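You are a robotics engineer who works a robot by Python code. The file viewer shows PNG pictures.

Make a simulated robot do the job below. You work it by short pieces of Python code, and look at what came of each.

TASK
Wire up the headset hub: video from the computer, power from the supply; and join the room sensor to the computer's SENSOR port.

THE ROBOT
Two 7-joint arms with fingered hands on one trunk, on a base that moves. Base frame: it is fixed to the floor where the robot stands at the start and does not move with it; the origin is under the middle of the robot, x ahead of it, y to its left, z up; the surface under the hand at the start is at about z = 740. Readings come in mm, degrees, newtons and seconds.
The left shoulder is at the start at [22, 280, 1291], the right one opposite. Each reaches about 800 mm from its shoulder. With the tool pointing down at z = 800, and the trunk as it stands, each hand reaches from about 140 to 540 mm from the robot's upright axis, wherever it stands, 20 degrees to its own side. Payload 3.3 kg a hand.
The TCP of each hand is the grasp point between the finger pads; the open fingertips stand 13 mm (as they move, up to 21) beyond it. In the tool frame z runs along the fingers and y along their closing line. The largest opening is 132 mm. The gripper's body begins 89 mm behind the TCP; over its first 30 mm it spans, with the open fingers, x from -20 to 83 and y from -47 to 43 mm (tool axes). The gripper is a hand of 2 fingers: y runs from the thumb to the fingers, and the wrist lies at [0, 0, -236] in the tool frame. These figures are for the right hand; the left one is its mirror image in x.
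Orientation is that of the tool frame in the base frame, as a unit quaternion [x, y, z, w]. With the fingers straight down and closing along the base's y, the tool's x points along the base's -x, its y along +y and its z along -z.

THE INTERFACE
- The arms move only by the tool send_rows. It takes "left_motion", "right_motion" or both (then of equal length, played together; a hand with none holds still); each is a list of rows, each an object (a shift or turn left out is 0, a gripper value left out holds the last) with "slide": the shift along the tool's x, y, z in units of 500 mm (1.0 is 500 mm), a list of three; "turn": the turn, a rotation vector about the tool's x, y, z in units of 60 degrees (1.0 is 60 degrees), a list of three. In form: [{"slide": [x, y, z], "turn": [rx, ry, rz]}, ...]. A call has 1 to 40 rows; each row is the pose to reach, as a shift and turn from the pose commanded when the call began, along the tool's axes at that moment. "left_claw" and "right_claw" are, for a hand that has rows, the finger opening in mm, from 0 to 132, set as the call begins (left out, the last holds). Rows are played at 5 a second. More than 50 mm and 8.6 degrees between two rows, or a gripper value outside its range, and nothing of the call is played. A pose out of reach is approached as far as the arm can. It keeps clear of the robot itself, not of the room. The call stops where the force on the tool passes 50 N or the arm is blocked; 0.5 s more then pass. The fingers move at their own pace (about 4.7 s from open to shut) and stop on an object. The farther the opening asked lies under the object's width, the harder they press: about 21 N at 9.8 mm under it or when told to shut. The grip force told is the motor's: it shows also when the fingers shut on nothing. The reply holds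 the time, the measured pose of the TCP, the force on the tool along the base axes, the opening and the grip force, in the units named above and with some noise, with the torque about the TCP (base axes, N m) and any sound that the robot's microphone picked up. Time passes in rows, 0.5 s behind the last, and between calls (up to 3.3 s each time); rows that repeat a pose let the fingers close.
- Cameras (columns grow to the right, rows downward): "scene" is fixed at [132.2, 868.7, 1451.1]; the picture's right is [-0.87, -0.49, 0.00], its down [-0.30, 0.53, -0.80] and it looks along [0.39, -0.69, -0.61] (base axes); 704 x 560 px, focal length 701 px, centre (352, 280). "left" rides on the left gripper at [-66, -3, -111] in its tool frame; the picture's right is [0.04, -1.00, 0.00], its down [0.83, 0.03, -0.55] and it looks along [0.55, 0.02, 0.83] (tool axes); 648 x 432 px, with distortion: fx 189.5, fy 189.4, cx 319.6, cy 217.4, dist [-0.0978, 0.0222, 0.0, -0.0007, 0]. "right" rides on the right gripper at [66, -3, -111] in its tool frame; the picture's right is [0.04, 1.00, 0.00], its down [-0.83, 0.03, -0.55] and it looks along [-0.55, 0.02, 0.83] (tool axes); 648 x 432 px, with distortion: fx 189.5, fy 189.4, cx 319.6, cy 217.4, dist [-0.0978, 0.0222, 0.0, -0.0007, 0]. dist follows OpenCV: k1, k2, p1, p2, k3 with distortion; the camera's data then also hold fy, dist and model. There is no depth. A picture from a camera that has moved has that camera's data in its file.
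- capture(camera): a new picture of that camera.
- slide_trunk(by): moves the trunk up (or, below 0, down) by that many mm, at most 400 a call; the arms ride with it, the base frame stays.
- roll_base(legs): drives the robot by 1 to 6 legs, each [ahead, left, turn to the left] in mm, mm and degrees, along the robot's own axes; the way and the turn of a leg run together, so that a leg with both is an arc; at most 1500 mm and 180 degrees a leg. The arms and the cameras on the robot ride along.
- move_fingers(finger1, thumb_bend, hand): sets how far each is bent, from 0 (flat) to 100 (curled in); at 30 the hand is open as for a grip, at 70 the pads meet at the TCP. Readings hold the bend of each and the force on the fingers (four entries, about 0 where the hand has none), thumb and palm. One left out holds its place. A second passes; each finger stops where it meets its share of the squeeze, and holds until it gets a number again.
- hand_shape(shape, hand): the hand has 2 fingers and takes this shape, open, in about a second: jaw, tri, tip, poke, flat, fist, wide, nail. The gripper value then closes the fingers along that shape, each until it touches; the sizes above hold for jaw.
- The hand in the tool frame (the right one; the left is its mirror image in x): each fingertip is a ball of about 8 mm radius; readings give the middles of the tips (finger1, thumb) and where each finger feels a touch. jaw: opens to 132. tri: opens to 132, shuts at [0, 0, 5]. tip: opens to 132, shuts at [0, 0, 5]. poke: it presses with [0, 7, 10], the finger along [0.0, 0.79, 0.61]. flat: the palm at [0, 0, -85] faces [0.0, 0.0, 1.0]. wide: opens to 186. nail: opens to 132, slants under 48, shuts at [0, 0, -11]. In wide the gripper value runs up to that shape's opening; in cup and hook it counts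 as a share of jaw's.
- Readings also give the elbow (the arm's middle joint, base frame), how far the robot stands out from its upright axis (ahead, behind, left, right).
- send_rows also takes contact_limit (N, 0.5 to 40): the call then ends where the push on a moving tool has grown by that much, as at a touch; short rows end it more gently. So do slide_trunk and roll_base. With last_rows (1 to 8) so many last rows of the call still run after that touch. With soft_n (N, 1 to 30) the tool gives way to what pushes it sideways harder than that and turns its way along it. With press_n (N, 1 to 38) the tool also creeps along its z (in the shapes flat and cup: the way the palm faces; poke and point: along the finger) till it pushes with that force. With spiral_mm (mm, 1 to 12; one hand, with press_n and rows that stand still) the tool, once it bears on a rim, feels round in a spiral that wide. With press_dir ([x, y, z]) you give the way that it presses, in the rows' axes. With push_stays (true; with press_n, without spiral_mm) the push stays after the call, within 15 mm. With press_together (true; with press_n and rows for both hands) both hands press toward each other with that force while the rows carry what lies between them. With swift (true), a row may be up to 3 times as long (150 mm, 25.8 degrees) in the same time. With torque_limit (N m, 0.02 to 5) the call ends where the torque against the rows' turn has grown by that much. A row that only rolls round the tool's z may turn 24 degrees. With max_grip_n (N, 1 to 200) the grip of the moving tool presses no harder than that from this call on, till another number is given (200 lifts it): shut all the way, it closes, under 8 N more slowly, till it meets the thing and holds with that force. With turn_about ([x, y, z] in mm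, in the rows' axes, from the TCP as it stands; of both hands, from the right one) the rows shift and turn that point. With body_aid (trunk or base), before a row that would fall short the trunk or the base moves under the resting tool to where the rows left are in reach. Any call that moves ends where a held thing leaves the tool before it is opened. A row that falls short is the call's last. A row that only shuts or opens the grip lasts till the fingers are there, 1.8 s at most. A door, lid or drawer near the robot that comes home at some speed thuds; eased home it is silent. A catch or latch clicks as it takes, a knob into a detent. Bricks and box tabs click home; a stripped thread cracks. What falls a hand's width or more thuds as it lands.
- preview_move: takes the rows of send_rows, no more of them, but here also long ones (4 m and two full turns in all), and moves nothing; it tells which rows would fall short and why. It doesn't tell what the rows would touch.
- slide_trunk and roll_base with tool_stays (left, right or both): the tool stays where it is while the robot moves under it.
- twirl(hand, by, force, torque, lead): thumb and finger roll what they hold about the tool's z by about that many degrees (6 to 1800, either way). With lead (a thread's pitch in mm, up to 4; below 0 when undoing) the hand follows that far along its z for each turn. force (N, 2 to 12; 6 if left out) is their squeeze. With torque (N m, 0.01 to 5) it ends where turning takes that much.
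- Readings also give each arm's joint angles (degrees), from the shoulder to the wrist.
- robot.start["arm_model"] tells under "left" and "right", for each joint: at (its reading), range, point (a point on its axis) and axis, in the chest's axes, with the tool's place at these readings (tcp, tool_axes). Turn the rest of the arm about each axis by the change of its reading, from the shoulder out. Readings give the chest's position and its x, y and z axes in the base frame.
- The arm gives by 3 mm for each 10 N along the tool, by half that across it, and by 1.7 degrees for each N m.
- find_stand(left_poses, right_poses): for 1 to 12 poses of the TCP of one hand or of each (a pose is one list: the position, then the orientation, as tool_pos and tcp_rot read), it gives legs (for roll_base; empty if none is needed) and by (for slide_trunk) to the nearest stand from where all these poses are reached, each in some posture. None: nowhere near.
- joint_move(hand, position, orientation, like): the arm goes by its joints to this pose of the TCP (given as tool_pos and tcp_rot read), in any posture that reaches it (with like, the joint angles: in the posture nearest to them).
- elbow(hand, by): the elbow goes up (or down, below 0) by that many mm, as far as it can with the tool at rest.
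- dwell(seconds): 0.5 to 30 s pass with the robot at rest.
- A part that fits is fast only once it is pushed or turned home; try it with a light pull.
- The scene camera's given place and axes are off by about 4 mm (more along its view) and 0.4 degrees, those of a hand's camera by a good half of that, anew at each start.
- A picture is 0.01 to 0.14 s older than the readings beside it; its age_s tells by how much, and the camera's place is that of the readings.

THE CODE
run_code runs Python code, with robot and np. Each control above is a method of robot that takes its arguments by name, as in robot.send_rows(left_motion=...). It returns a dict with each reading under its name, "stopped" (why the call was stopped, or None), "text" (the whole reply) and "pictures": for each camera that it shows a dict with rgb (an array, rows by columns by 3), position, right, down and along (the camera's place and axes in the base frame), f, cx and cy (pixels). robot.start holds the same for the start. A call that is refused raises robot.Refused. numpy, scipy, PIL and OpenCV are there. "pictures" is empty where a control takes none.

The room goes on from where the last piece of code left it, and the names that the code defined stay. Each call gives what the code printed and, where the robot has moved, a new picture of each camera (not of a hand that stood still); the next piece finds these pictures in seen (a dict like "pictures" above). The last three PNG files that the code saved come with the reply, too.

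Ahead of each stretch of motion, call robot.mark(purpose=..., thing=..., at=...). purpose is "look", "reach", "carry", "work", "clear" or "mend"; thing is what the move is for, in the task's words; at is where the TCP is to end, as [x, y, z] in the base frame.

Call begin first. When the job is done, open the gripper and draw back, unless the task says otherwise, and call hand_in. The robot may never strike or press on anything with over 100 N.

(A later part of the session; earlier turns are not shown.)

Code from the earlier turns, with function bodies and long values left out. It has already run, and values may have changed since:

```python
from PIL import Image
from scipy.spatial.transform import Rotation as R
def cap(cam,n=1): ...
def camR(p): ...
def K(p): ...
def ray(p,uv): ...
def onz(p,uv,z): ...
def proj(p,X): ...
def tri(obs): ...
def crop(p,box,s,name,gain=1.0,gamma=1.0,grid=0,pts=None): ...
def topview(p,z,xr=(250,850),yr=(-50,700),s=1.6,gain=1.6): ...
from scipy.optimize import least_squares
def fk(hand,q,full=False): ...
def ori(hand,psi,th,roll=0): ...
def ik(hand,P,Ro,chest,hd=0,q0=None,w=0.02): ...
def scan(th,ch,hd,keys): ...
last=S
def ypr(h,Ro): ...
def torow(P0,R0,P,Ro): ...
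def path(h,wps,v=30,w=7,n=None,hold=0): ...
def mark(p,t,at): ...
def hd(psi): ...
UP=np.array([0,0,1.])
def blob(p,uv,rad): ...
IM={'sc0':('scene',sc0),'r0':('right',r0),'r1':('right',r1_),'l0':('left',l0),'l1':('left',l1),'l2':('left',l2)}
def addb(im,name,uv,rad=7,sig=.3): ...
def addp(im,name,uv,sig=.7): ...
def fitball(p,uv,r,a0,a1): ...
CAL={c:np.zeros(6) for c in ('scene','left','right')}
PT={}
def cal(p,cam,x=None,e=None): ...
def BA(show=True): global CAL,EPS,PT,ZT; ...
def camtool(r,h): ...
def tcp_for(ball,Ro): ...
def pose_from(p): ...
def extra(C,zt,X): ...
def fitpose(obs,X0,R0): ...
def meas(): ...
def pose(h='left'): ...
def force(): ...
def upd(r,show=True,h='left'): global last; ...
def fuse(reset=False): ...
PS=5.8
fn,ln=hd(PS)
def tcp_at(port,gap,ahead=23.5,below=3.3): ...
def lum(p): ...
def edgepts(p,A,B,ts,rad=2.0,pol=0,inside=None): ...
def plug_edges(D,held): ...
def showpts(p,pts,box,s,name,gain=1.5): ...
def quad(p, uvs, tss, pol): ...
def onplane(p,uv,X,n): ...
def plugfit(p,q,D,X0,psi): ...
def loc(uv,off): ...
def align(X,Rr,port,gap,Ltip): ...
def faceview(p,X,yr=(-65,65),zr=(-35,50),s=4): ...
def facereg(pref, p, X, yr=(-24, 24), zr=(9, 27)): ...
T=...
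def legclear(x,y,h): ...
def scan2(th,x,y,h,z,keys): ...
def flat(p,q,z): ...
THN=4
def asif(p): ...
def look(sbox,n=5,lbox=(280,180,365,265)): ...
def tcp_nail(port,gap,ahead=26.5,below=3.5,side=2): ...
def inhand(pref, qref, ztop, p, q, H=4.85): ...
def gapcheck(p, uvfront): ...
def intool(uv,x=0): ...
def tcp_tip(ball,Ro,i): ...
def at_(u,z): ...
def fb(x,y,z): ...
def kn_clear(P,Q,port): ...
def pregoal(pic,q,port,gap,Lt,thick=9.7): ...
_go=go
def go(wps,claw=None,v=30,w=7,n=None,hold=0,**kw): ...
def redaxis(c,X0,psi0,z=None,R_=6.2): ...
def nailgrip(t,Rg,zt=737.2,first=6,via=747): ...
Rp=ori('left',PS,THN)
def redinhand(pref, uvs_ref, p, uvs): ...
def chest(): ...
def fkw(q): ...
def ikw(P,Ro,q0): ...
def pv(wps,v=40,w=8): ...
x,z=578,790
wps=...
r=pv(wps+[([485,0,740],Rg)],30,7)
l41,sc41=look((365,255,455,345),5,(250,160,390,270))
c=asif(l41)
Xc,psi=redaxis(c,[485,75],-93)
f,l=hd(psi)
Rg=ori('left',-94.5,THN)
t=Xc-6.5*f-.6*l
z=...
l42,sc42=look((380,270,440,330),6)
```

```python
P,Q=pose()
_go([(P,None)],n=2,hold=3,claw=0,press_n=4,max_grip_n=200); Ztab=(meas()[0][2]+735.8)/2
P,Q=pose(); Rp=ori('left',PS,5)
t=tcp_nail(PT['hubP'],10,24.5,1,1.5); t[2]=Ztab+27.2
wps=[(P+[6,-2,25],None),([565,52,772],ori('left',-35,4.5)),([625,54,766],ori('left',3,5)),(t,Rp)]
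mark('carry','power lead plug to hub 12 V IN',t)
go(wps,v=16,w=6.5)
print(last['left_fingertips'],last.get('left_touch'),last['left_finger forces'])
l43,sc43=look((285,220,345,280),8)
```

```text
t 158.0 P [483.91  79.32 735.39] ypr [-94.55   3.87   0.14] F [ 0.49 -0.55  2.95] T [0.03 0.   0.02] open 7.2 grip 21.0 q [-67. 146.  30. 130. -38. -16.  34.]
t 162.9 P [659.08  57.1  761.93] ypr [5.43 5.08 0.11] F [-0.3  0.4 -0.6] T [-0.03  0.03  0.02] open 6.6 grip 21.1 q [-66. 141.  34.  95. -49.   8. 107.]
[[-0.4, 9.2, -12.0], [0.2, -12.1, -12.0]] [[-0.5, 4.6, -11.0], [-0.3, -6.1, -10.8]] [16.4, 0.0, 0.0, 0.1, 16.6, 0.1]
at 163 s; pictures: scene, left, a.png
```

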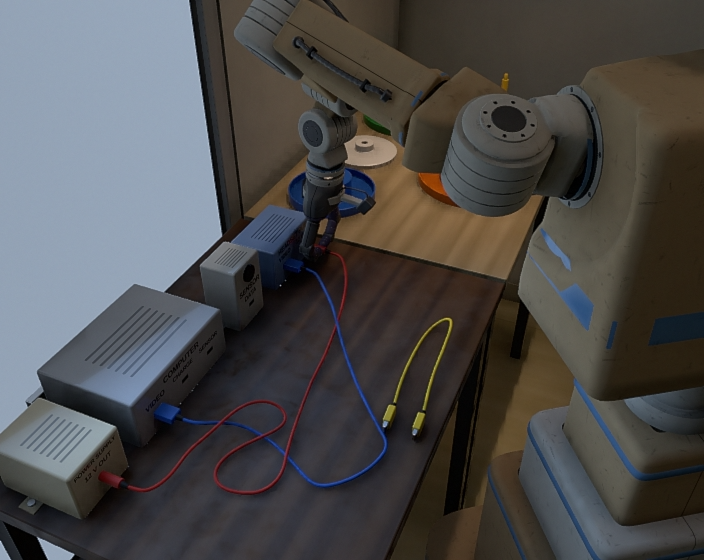

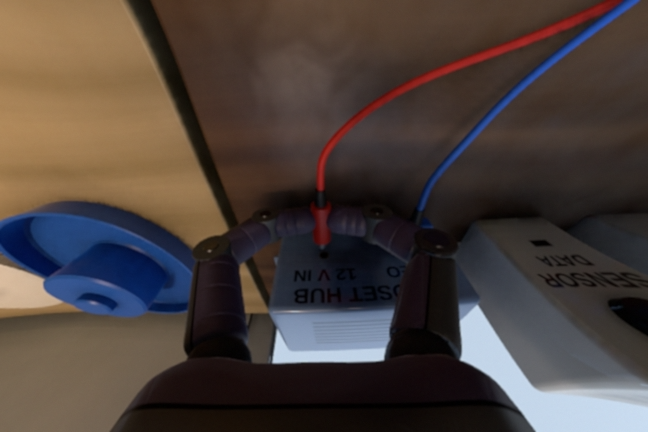

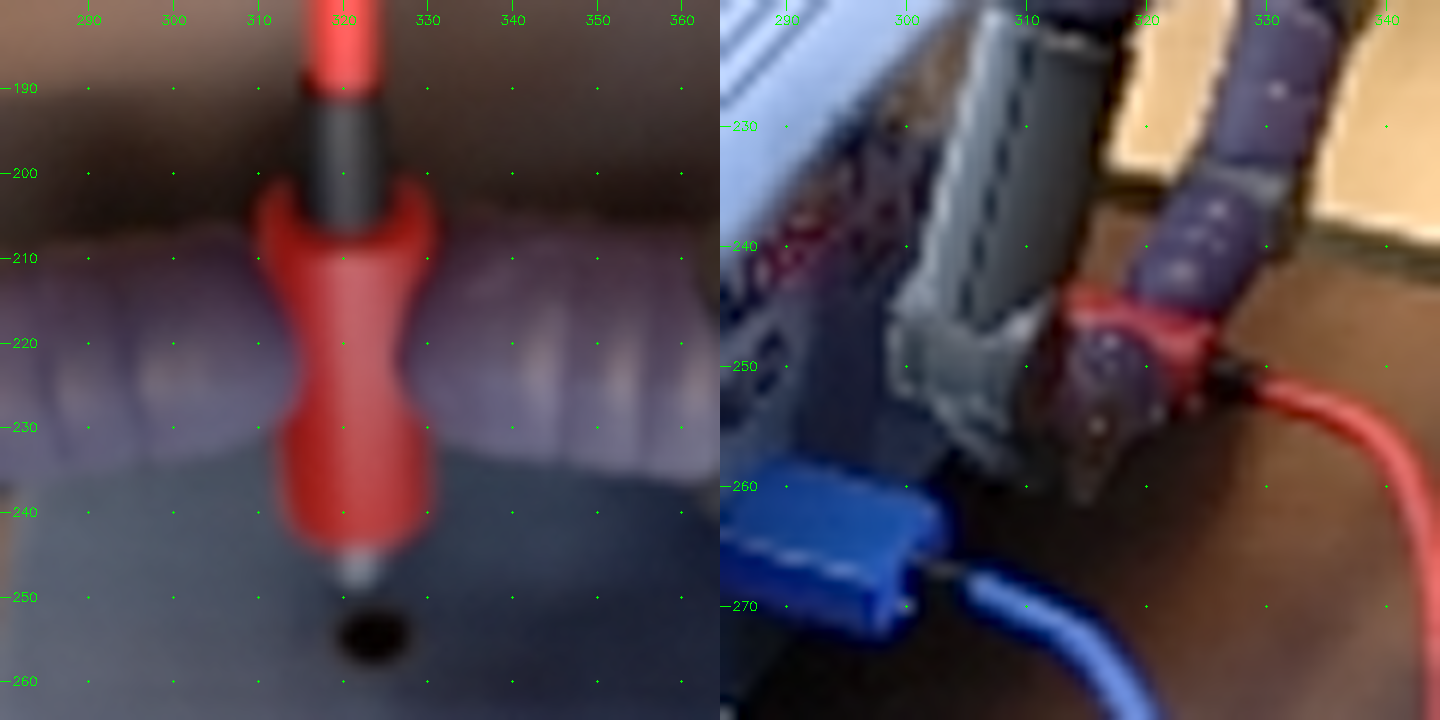

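```python
IM['l43']=('left',l43); uvp=addb('l43','hubP',(323.6,254.5),(8,5)); addb('l43','sens',(541,243),(18,7),.4)
BA(False);print(CAL['left'],ZT,PT['hubP'],EPS['l43'])
c42=cal(l42,'left'); c42['position']=c42['position']+[0,0,735.7-pose_from(l42)[0][2]]; c43=cal(l43,'left',e=EPS['l43'])
X,Rr,Lt=redinhand(c42,[(320.8,208.8),(321.9,245.4),(322.1,249.8)],c43,np.array([(320.6,208.8),(321.6,245.2),(321.8,249.6)]))
port=onplane(c43,uvp,PT['hubP'],fn)
t,Qi=align(X,Rr,port,3,Lt);print(t,ypr('left',Qi),pose()[0],Ztab+32.45-6.2)
assert abs(t[2]-762)<2 and np.linalg.norm(t-pose()[0])<12
t[2]=(t[2]+Ztab+26.25)/2+1.0; e=ypr('left',Qi); Qi=ori('left',e[0],e[1],0); Pface=t+3*fn
mark('work','push power plug into hub 12 V IN',Pface+9*fn)
go([(t,Qi),(Pface+6*fn,Qi)],v=1.4,contact_limit=3)
print('in',(meas()[0]-Pface)@np.array([fn,ln,UP]).T,last['left_fingertips'],last['left_finger forces'])
l44,sc44=look((285,220,345,280),8)
```

```text
[ 0.36 -0.6   3.48 -0.09  0.11  0.11] 741.5179909153068 [690.31  61.96 773.91] [-0.64  0.03 -0.09 -0.   -0.02  0.01]
model [ 0.   28.89 36.82] slip [-0.03 -0.14 -0.06  0.    0.28 -0.15]
plug ypr [ 4.64 -0.86 -0.01] port-tip (fwd,left,up) [7.73 1.19 0.24]
[663.04  58.1  762.99] [6.74 4.19 0.09] [658.55  56.94 762.38] 761.8433341391606
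t 165.5 P [666.97  57.52 763.42] ypr [ 6.84  4.16 -0.17] F [-1.6  0.5  0.3] T [-0.02 -0.01 -0.01] open 6.6 grip 20.7 q [-66. 140.  34.  93. -48.  10. 106.]
    ["stopped in row 10 (left hand): the force on the tool changed by as much as was asked; the commanded pose now lies on the row's line, as far along as the tool got"]
in [ 0.85 -0.97  0.  ] [[-0.4, 9.2, -12.0], [0.0, -13.0, -12.0]] [16.6, 0.0, 0.0, 0.0, 17.3, 0.1]
at 166 s; pictures: scene, left, a.png
```

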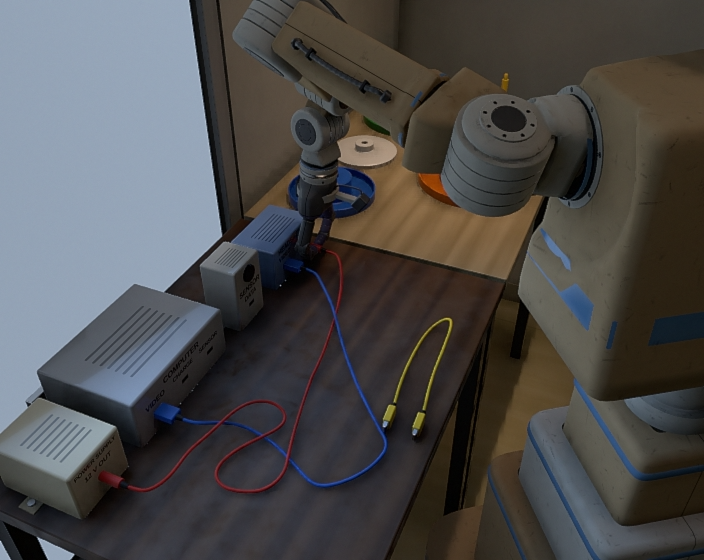

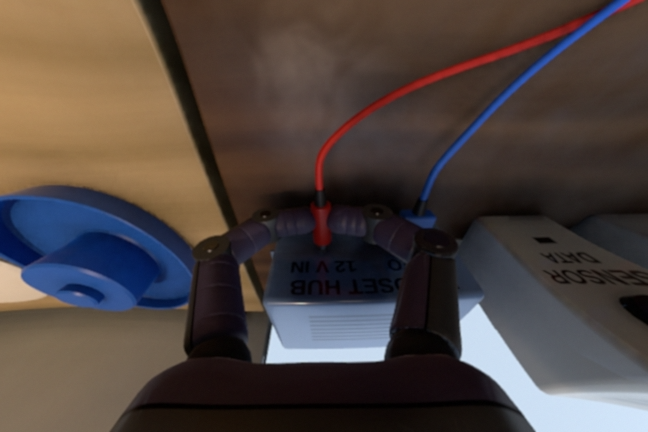

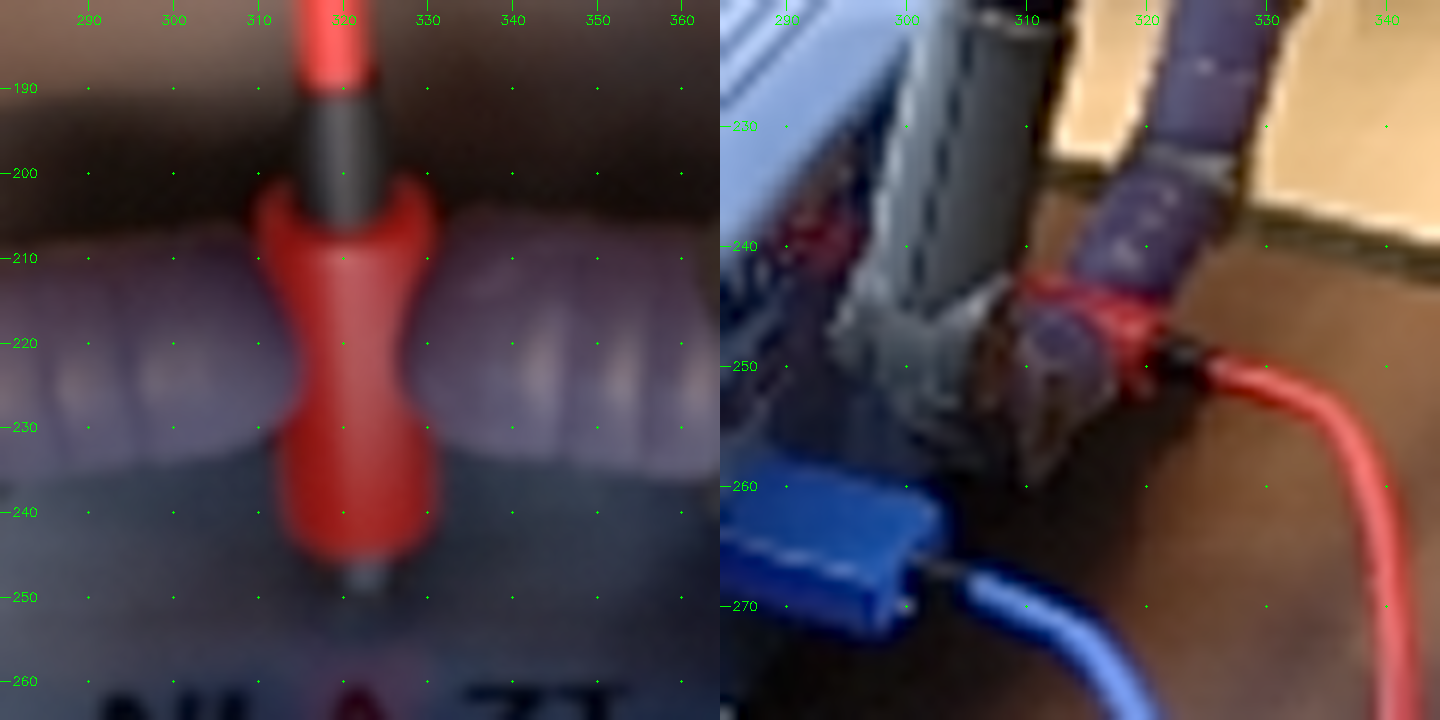

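```python
P,Q=pose(); P1=P+.5*UP+.3*ln
go([(P1+.5*fn,None),(P1+12.5*fn,None)],v=1.1,contact_limit=14)
print('in',(meas()[0]-Pface)@np.array([fn,ln,UP]).T,last['left_fingertips'],last['left_finger forces'])
l45,sc45=look((285,220,345,280),8)
```

```text
t 168.7 P [673.89  58.55 764.29] ypr [ 6.84  3.93 -0.09] F [-11.4  -0.1   0.8] T [-0.03 -0.11  0.  ] open 6.6 grip 21.2 q [-66. 140.  33.  90. -48.  12. 104.]
    ['heard: snap']
in [ 7.84 -0.65  0.87] [[-0.4, 9.2, -12.0], [0.0, -13.0, -12.0]] [16.9, 0.0, 0.1, 0.0, 17.5, 0.0]
at 169 s; pictures: scene, left, a.png
```

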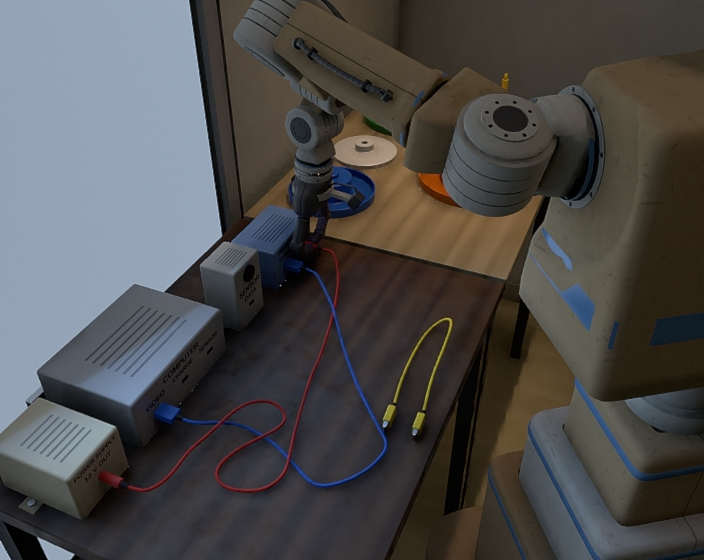

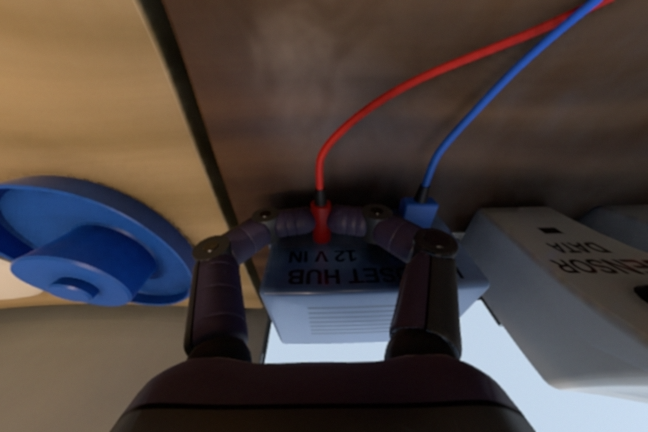

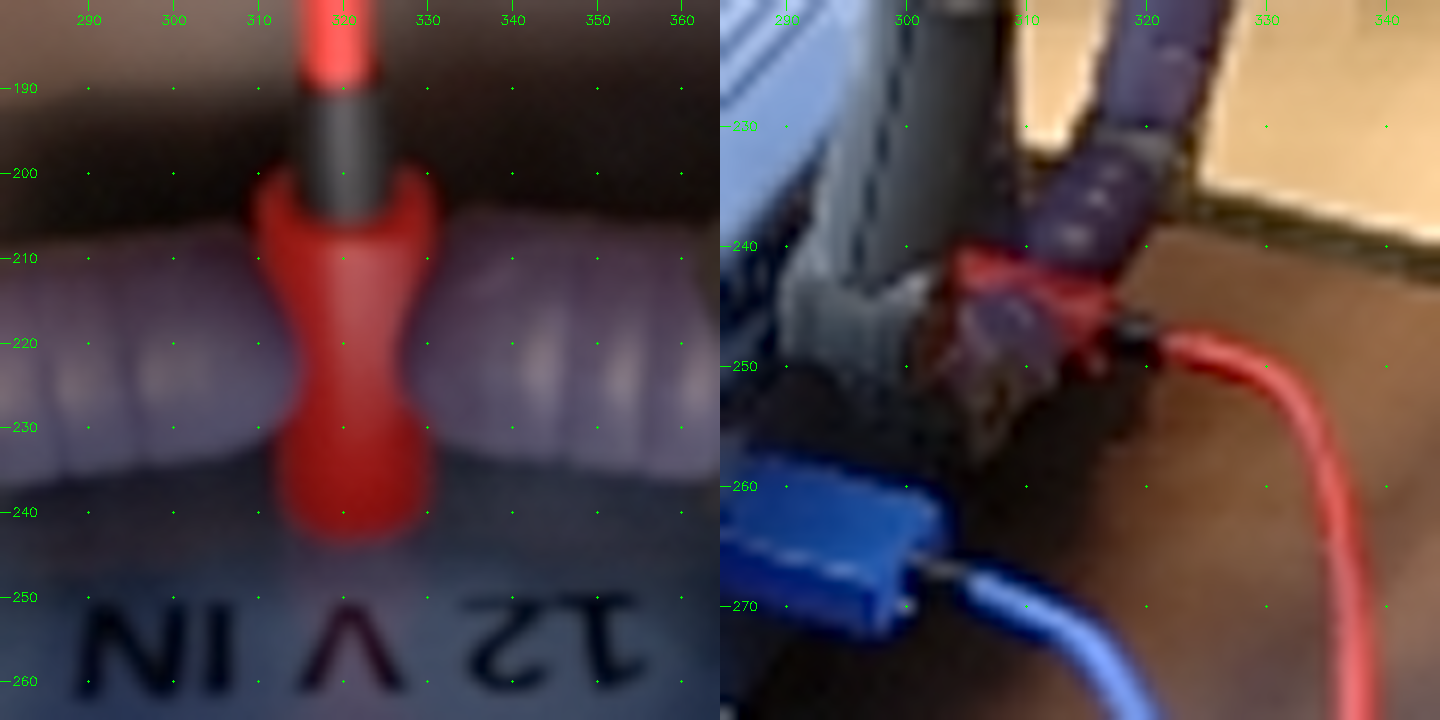

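```python
P,Q=pose()
mark('work','light pull on power plug',P-7*fn)
go([(P-7*fn+.3*UP,None)],v=1.5,hold=2)
print('in',(meas()[0]-Pface)@np.array([fn,ln,UP]).T)
l46,sc46=look((285,220,345,280),6)
Image.fromarray(topview(cal(sc46,'scene'),ZT+16,(310,450),(240,380),6,1.2)).save('b.png')
def arc(x0,y0,h0,x1,y1,h1):
    dh=np.radians(h1-h0); k=np.sinc(dh/2/np.pi); v=R.from_euler('z',-(h0+h1)/2,degrees=True).apply([x1-x0,y1-y0,0])/k
    cl=[]
    for u in np.linspace(0,1,11):
        d=R.from_euler('z',h0+(h1-h0)*u/2,degrees=True).apply(v*u)*np.sinc(dh*u/2/np.pi); cl.append(float(legclear(x0+d[0],y0+d[1],h0+(h1-h0)*u).min()))
    return [float(v[0]),float(v[1]),float(h1-h0)],cl
b=last['robot x, y, heading'];print(b)
print(arc(*b,50,-55,-19)); print(arc(*b,55,70,-24),arc(55,70,-24,50,-55,-19))
T.update(y1t=((440,320,747),100),y2t=((315,296,747),100))
for x,y,h,z in ((50,-55,-19,1165),(50,-55,-19,1185),(40,-70,-22,1185),(35,-50,-24,1195)):
    ch=np.array([x+15*np.cos(np.radians(h)),y+15*np.sin(np.radians(h)),z]);o=[]
    for k in ('y1t','y1','y2t','y2','sens','compS'):
        P,ps=T[k];q0=np.array([90,40,-100,100,-65,0,np.clip(40+ps-h,-160,160)],float)
        q,e=ik('left',P,ori('left',ps,4),ch,h,q0);o.append(f'{k} e{e:.0f} j4 {q[3]:.0f} j5 {q[4]:.0f} j7 {q[6]:.0f}')
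    print(x,y,h,z,legclear(x,y,h).min(),o)
```

```text
t 170.6 P [673.09  59.11 764.2 ] ypr [ 6.82  4.06 -0.2 ] F [ 2.24 -1.06  0.76] T [ 0.01  0.01 -0.03] open 6.1 grip 20.5 q [-66. 140.  33.  91. -48.  11. 105.]
in [ 7.11 -0.01  0.78]
[82.6, 112.3, -49.0]
([67.29240942065157, -158.7347218109962, 30.0], [25.0, 25.0, 26.0, 26.0, 26.0, 26.0, 26.0, 27.0, 27.0, 27.0, 27.0])
([2.998282599689964, -50.822457361638676, 25.0], [25.0, 31.0, 35.0, 40.0, 44.0, 48.0, 51.0, 54.0, 57.0, 59.0, 61.0]) ([41.173629053512734, -118.17219575932062, 5.0], [61.0, 57.0, 53.0, 50.0, 46.0, 43.0, 40.0, 36.0, 33.0, 30.0, 27.0])
50 -55 -19 1165 27.0 ['y1t e0 j4 112 j5 -70 j7 149', 'y1 e0 j4 118 j5 -68 j7 153', 'y2t e0 j4 139 j5 -68 j7 166', 'y2 e0 j4 132 j5 -67 j7 161', 'sens e0 j4 50 j5 -65 j7 38', 'compS e0 j4 43 j5 -65 j7 22']
50 -55 -19 1185 27.0 ['y1t e0 j4 109 j5 -67 j7 147', 'y1 e0 j4 114 j5 -65 j7 150', 'y2t e0 j4 135 j5 -63 j7 162', 'y2 e0 j4 128 j5 -63 j7 158', 'sens e0 j4 46 j5 -64 j7 36', 'compS e0 j4 38 j5 -63 j7 20']
40 -70 -22 1185 23.0 ['y1t e0 j4 107 j5 -64 j7 143', 'y1 e0 j4 113 j5 -61 j7 146', 'y2t e0 j4 134 j5 -51 j7 154', 'y2 e0 j4 127 j5 -54 j7 152', 'sens e0 j4 47 j5 -64 j7 34', 'compS e0 j4 35 j5 -62 j7 17']
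35 -50 -24 1195 30.0 ['y1t e0 j4 108 j5 -63 j7 146', 'y1 e0 j4 114 j5 -60 j7 148', 'y2t e0 j4 134 j5 -53 j7 158', 'y2 e0 j4 127 j5 -55 j7 155', 'sens e0 j4 48 j5 -63 j7 36', 'compS e0 j4 39 j5 -62 j7 20']
at 171 s; pictures: scene, a.png, b.png
```

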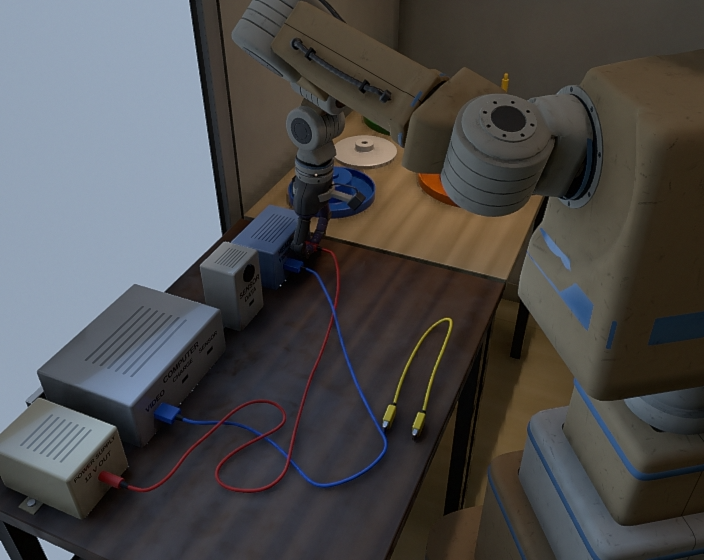

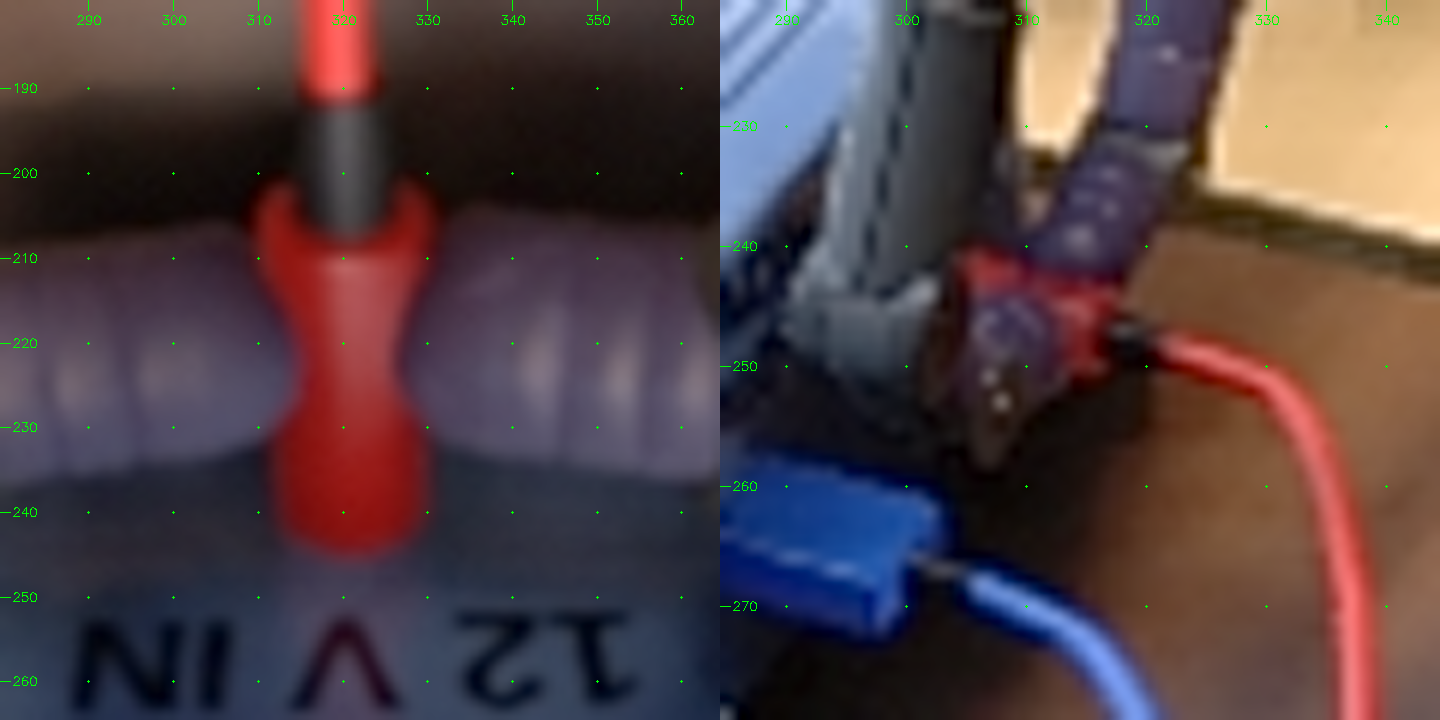

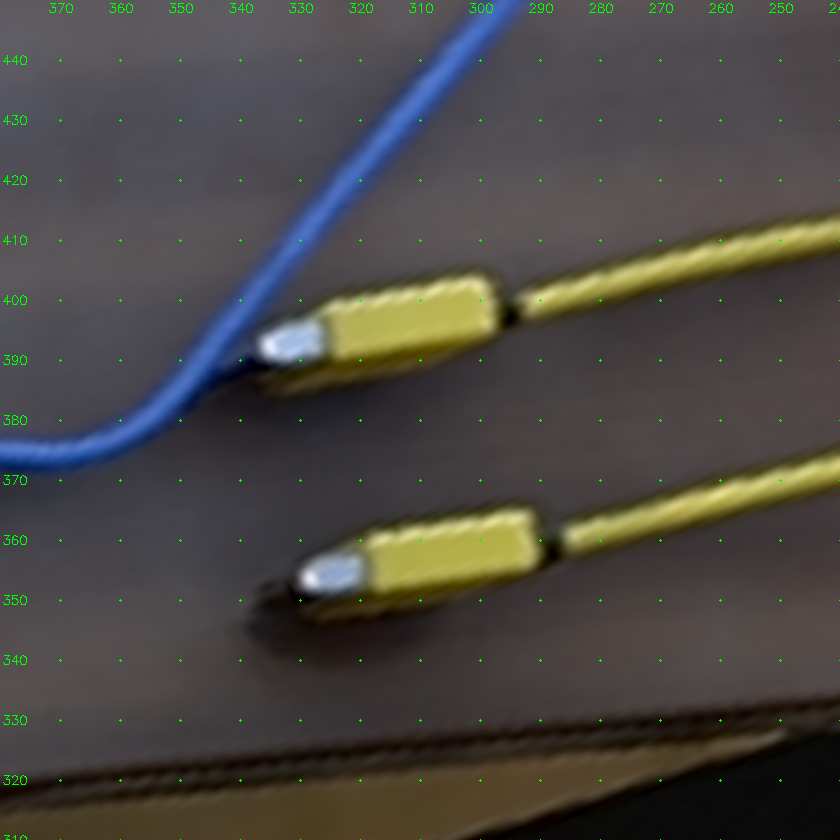

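```python
P,Q=pose()
mark('clear','power lead plug at hub',P+[-30,0,45])
go([(P+1.0*fn,None)],claw=20,n=2,hold=3)
t=np.array([590,375,795.])
mark('reach','sensor lead plug',t)
go([(P+[-3,-1,25],None),(P+[-40,25,45],None),([595,230,802],None),(t,ori('left',3,THN))],v=24)
print(last['left_elbow'],last['left_fingertips'])
upd(robot.slide_trunk(by=55,tool_stays='left'));fuse(True);print(last['left_elbow'],last['chest position'])
```

```text
t 172.4 P [673.29  57.01 764.2 ] ypr [ 6.89  4.06 -0.25] F [-0.16 -0.07 -0.09] T [-0.01  0.02  0.01] open 20.3 grip 0.0 q [-66. 140.  33.  91. -48.  11. 105.]
t 176.9 P [588.48 376.94 792.9 ] ypr [ 2.98  3.91 -0.23] F [-0.5 -0.5  0.5] T [ 0.02  0.   -0.03] open 20.3 grip 0.1 q [ 22. 123. -69. 128. -34.  -2.  65.]
   off by [-1.44  2.01 -2.25]
[485.2, 464.8, 1259.7] [[0.0, 17.9, -10.1], [0.3, -18.5, -11.1]]
t 178.3 P [588.39 376.43 791.9 ] ypr [ 2.99  3.84 -0.21] F [-0.9 -0.1 -0.5] T [-0.01  0.05  0.  ] open 20.3 grip 0.2 q [ 19. 112. -73. 122. -31.  -9.  63.]
[512.1, 470.8, 1264.9] [87.6, 103.4, 1184.7]
at 178 s; pictures: scene, right, left
```

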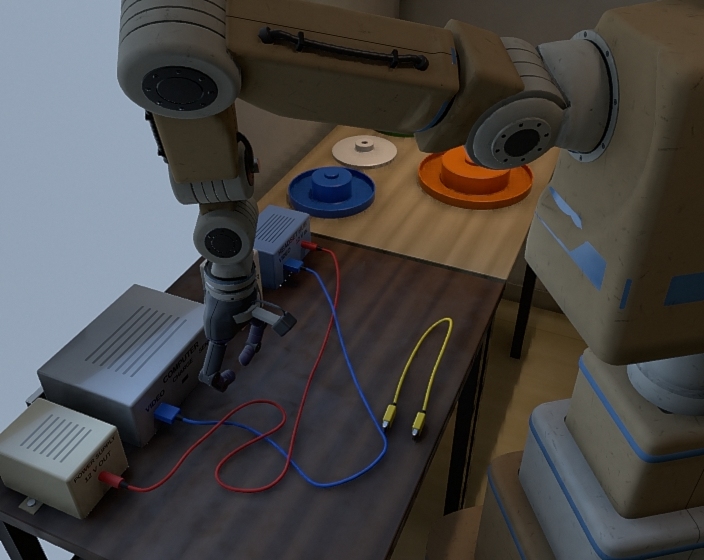

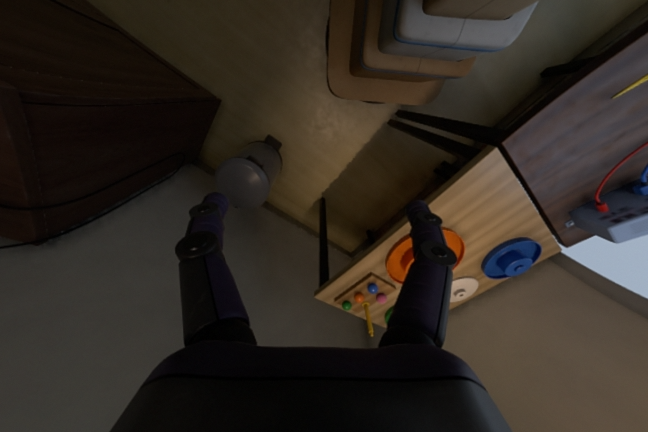

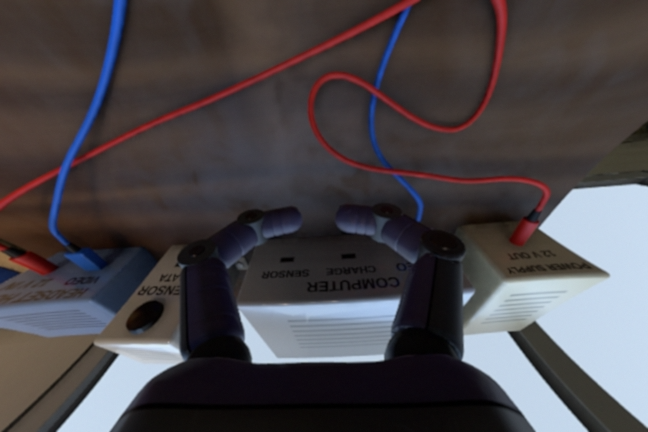

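```python
q=np.array(last['left_joint angles'],float);P0_,R0_,pts=fkw(q);print(pts[3],pts[1])
for z in range(1260,1080,-15):
    def fq(x):
        p,B,pp=fkw(x);return np.r_[p-P0_,(B*R0_.inv()).as_rotvec()*300,pp[3][2]-z,(x-q)*.01]
    q=least_squares(fq,q).x;print(z,q.round(0))
```

```text
[ 506.82  470.17 1269.49] [ 306.92  273.78 1185.44]
1260 [ 28. 111. -78. 122. -36.  -9.  62.]
1245 [ 42. 111. -86. 121. -42. -10.  60.]
1230 [ 55. 111. -94. 121. -48. -11.  59.]
1215 [  66.  111. -100.  121.  -53.  -12.   58.]
1200 [  77.  112. -106.  120.  -59.  -13.   57.]
1185 [  86.  113. -111.  120.  -63.  -14.   56.]
1170 [  94.  115. -115.  120.  -68.  -15.   55.]
1155 [ 101.  116. -118.  119.  -73.  -16.   54.]
1140 [ 108.  118. -120.  119.  -77.  -17.   53.]
1125 [ 114.  120. -122.  118.  -82.  -18.   52.]
1110 [ 120.  121. -123.  118.  -86.  -20.   52.]
1095 [ 125.  123. -124.  117.  -91.  -21.   51.]
at 178 s; pictures: none, as the robot has not moved
```

```python
upd(robot.elbow(hand='left',by=-100));fuse(True);print(last['left_elbow'])
assert last['left_joint angles'][0]>80
leg,cl=arc(*last['robot x, y, heading'],50,-55,-19.5);print(leg,min(cl))
upd(robot.roll_base(legs=[leg],tool_stays='left'));fuse(True);print(last['robot x, y, heading'],last['left_elbow'])
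sc47=cap('scene',5)
```

```text
t 180.4 P [588.24 376.34 792.29] ypr [ 2.98  3.87 -0.22] F [-0.5 -0.3  0.4] T [ 0.    0.01 -0.01] open 20.3 grip 0.1 q [  91.  114. -112.  120.  -67.  -14.   55.]
[455.1, 526.3, 1169.8]
[68.04217460434995, -158.3226004261852, 29.5] 25.0
t 185.4 P [588.75 377.25 792.49] ypr [ 3.12  3.73 -0.21] F [0.  0.2 0.6] T [-0.04 -0.01  0.02] open 20.3 grip 0.0 q [  92.   68. -115.   69.  -63.    8.   25.]
[45.7, -59.3, -19.3] [376.3, 400.0, 1172.1]
at 185 s; pictures: scene, right
```

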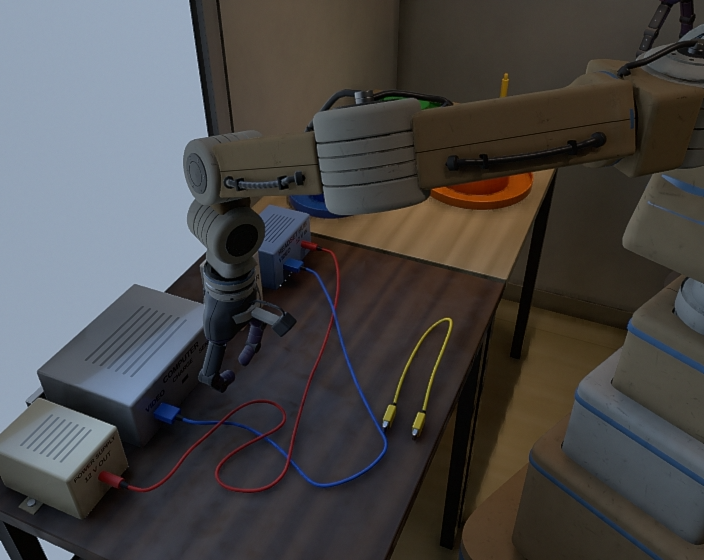

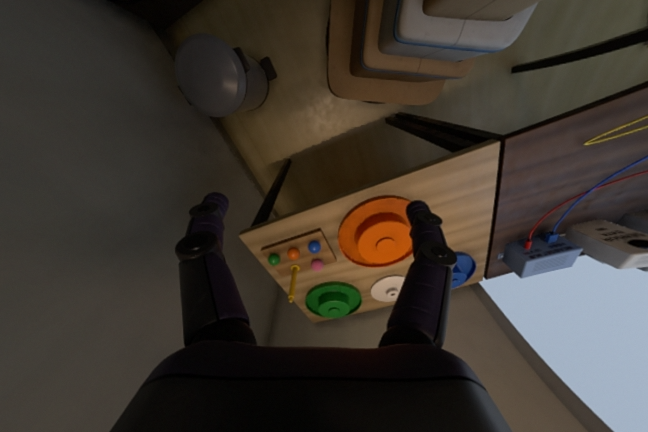

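```python
s=cal(sc47,'scene')
Image.fromarray(topview(s,ZT+2.3,(320,560),(190,450),4,1.5)).save('b.png')
im=s['rgbf'];bl=im[...,2]-im[...,0];pts=[]
for v in range(372,440,4):
    u0=350+np.argmax(bl[v,350:395]);w=np.clip(bl[v,u0-3:u0+4]-20,0,None);pts.append(onz(s,((w*np.arange(u0-3,u0+4)).sum()/w.sum(),v),ZT+2.3))
pts=np.array(pts);print(pts[:,:2].round(0).tolist())
yc=np.interp(450,pts[::-1,0],pts[::-1,1]);print(yc)
R0_=ori('left',-5,THN)
t=np.array([451,yc,738.2])
mark('reach','video lead lying against the sensor lead plug',t)
go([([480,yc+12,785],R0_),(t+[0,0,16],R0_),(t,R0_)],claw=34,v=18)
l48,sc48=look((340,370,440,460),4,(240,130,400,274))
```

```text
[[482.0, 260.0], [476.0, 265.0], [470.0, 271.0], [464.0, 276.0], [459.0, 282.0], [453.0, 287.0], [447.0, 292.0], [441.0, 297.0], [435.0, 302.0], [430.0, 307.0], [424.0, 312.0], [418.0, 317.0], [413.0, 322.0], [407.0, 326.0], [401.0, 331.0], [396.0, 335.0], [390.0, 340.0]]
289.56380809126375
t 188.5 P [449.48 289.35 737.84] ypr [-4.97  4.01 -0.  ] F [-0.1 -0.8  0.2] T [-0.03  0.    0.  ] open 32.6 grip 0.1 q [  80.   78. -115.  112.  -54.  -18.   44.]
at 189 s; pictures: scene, left, b.png, a.png
```

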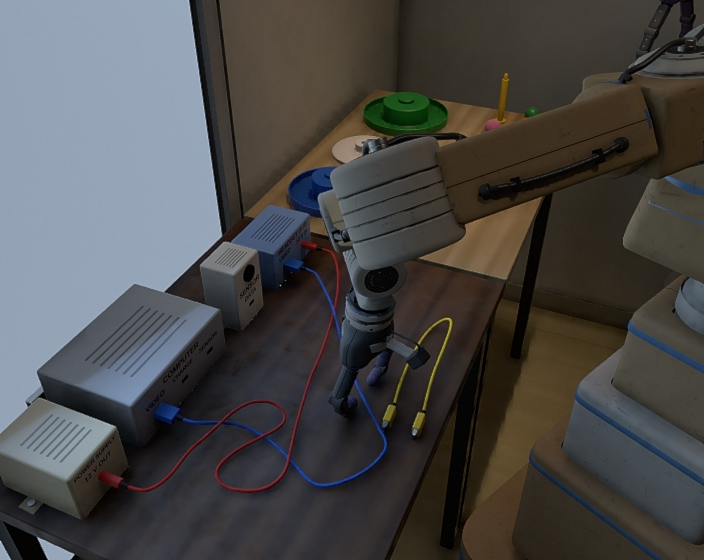

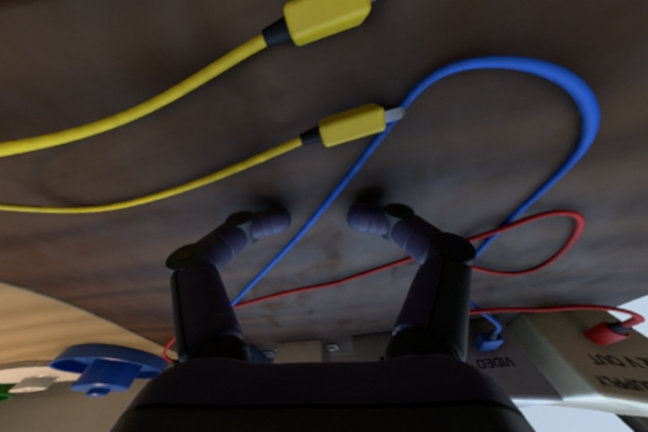

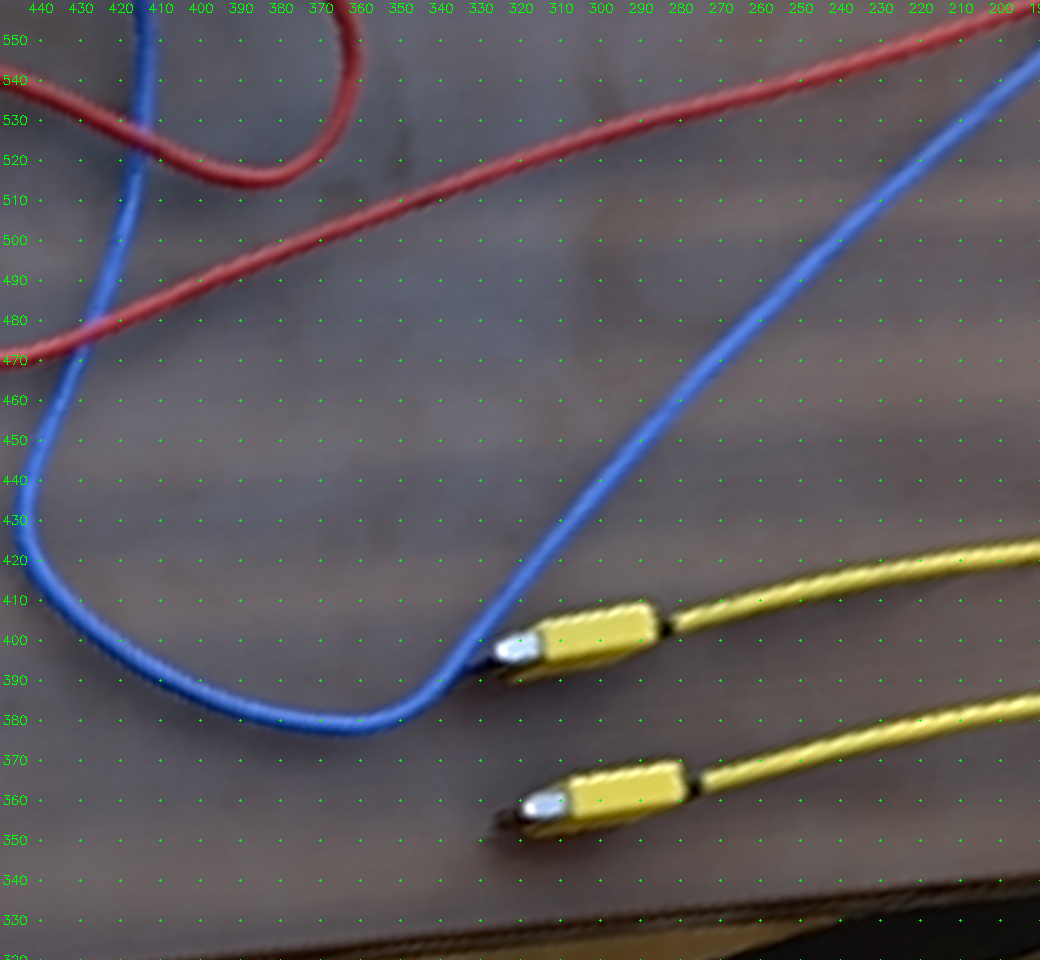

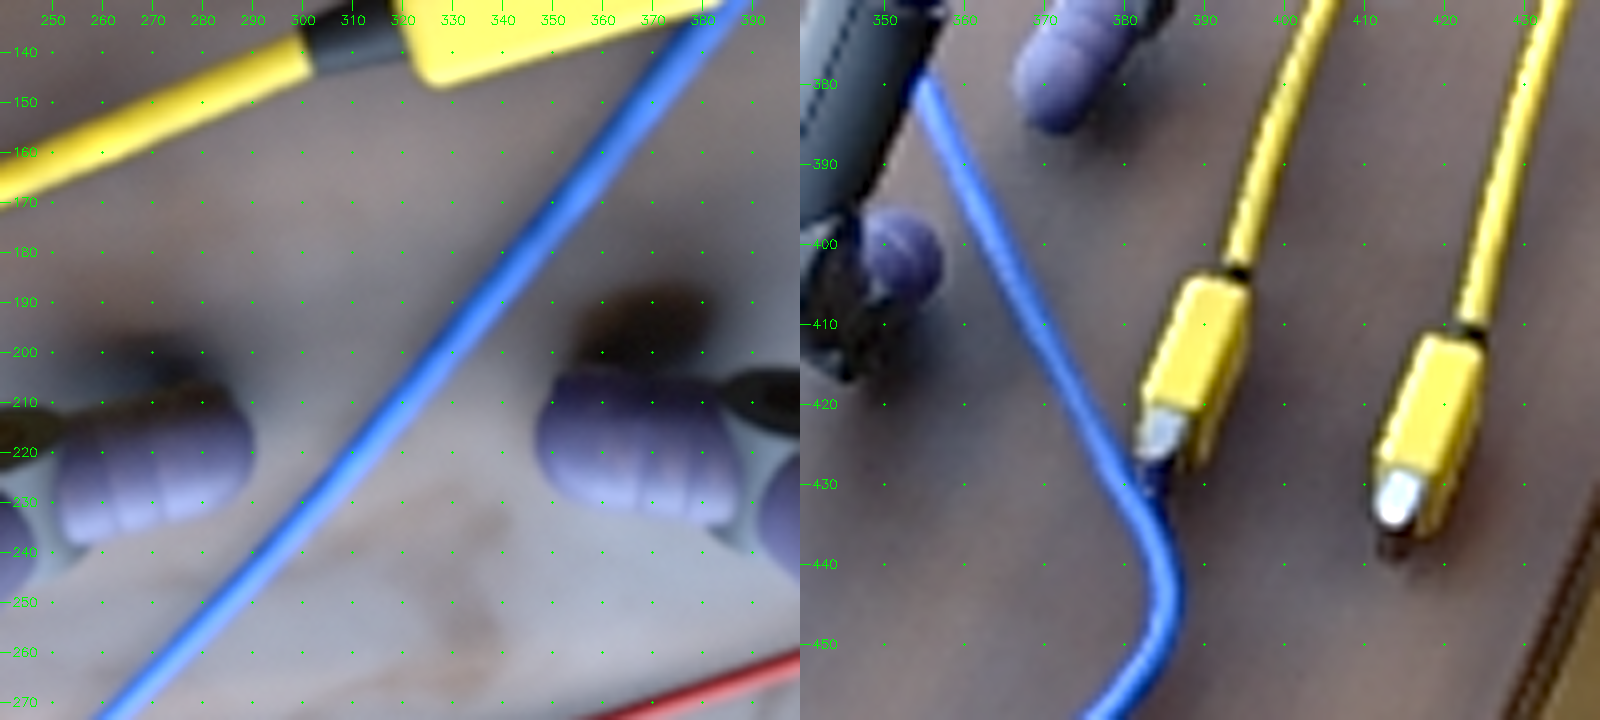

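```python
crop(l48,(295,90,415,160),10,'b.png',1.3,.9,10)
c48=asif(l48)
P,Q=pose(); P[2]=737.8
e=P+[12,78,0]
mark('work','push the video lead aside',e)
go([(P+[1,8,0],None),(e,None),(e+[-5,-9,1],None),(e+[-20,-18,22],None),([385,338,762],ori('left',0,THN))],v=10)
l49,sc49=look((330,380,440,480),4,(220,130,380,274))
```

```text
t 193.4 P [385.4  336.61 762.58] ypr [-0.22  4.1   0.  ] F [-0.1 -0.1  0. ] T [ 0.04 -0.02  0.01] open 32.6 grip 0.0 q [  78.   96. -112.  124.  -55.  -21.   42.]
at 193 s; pictures: scene, left, b.png, a.png
```

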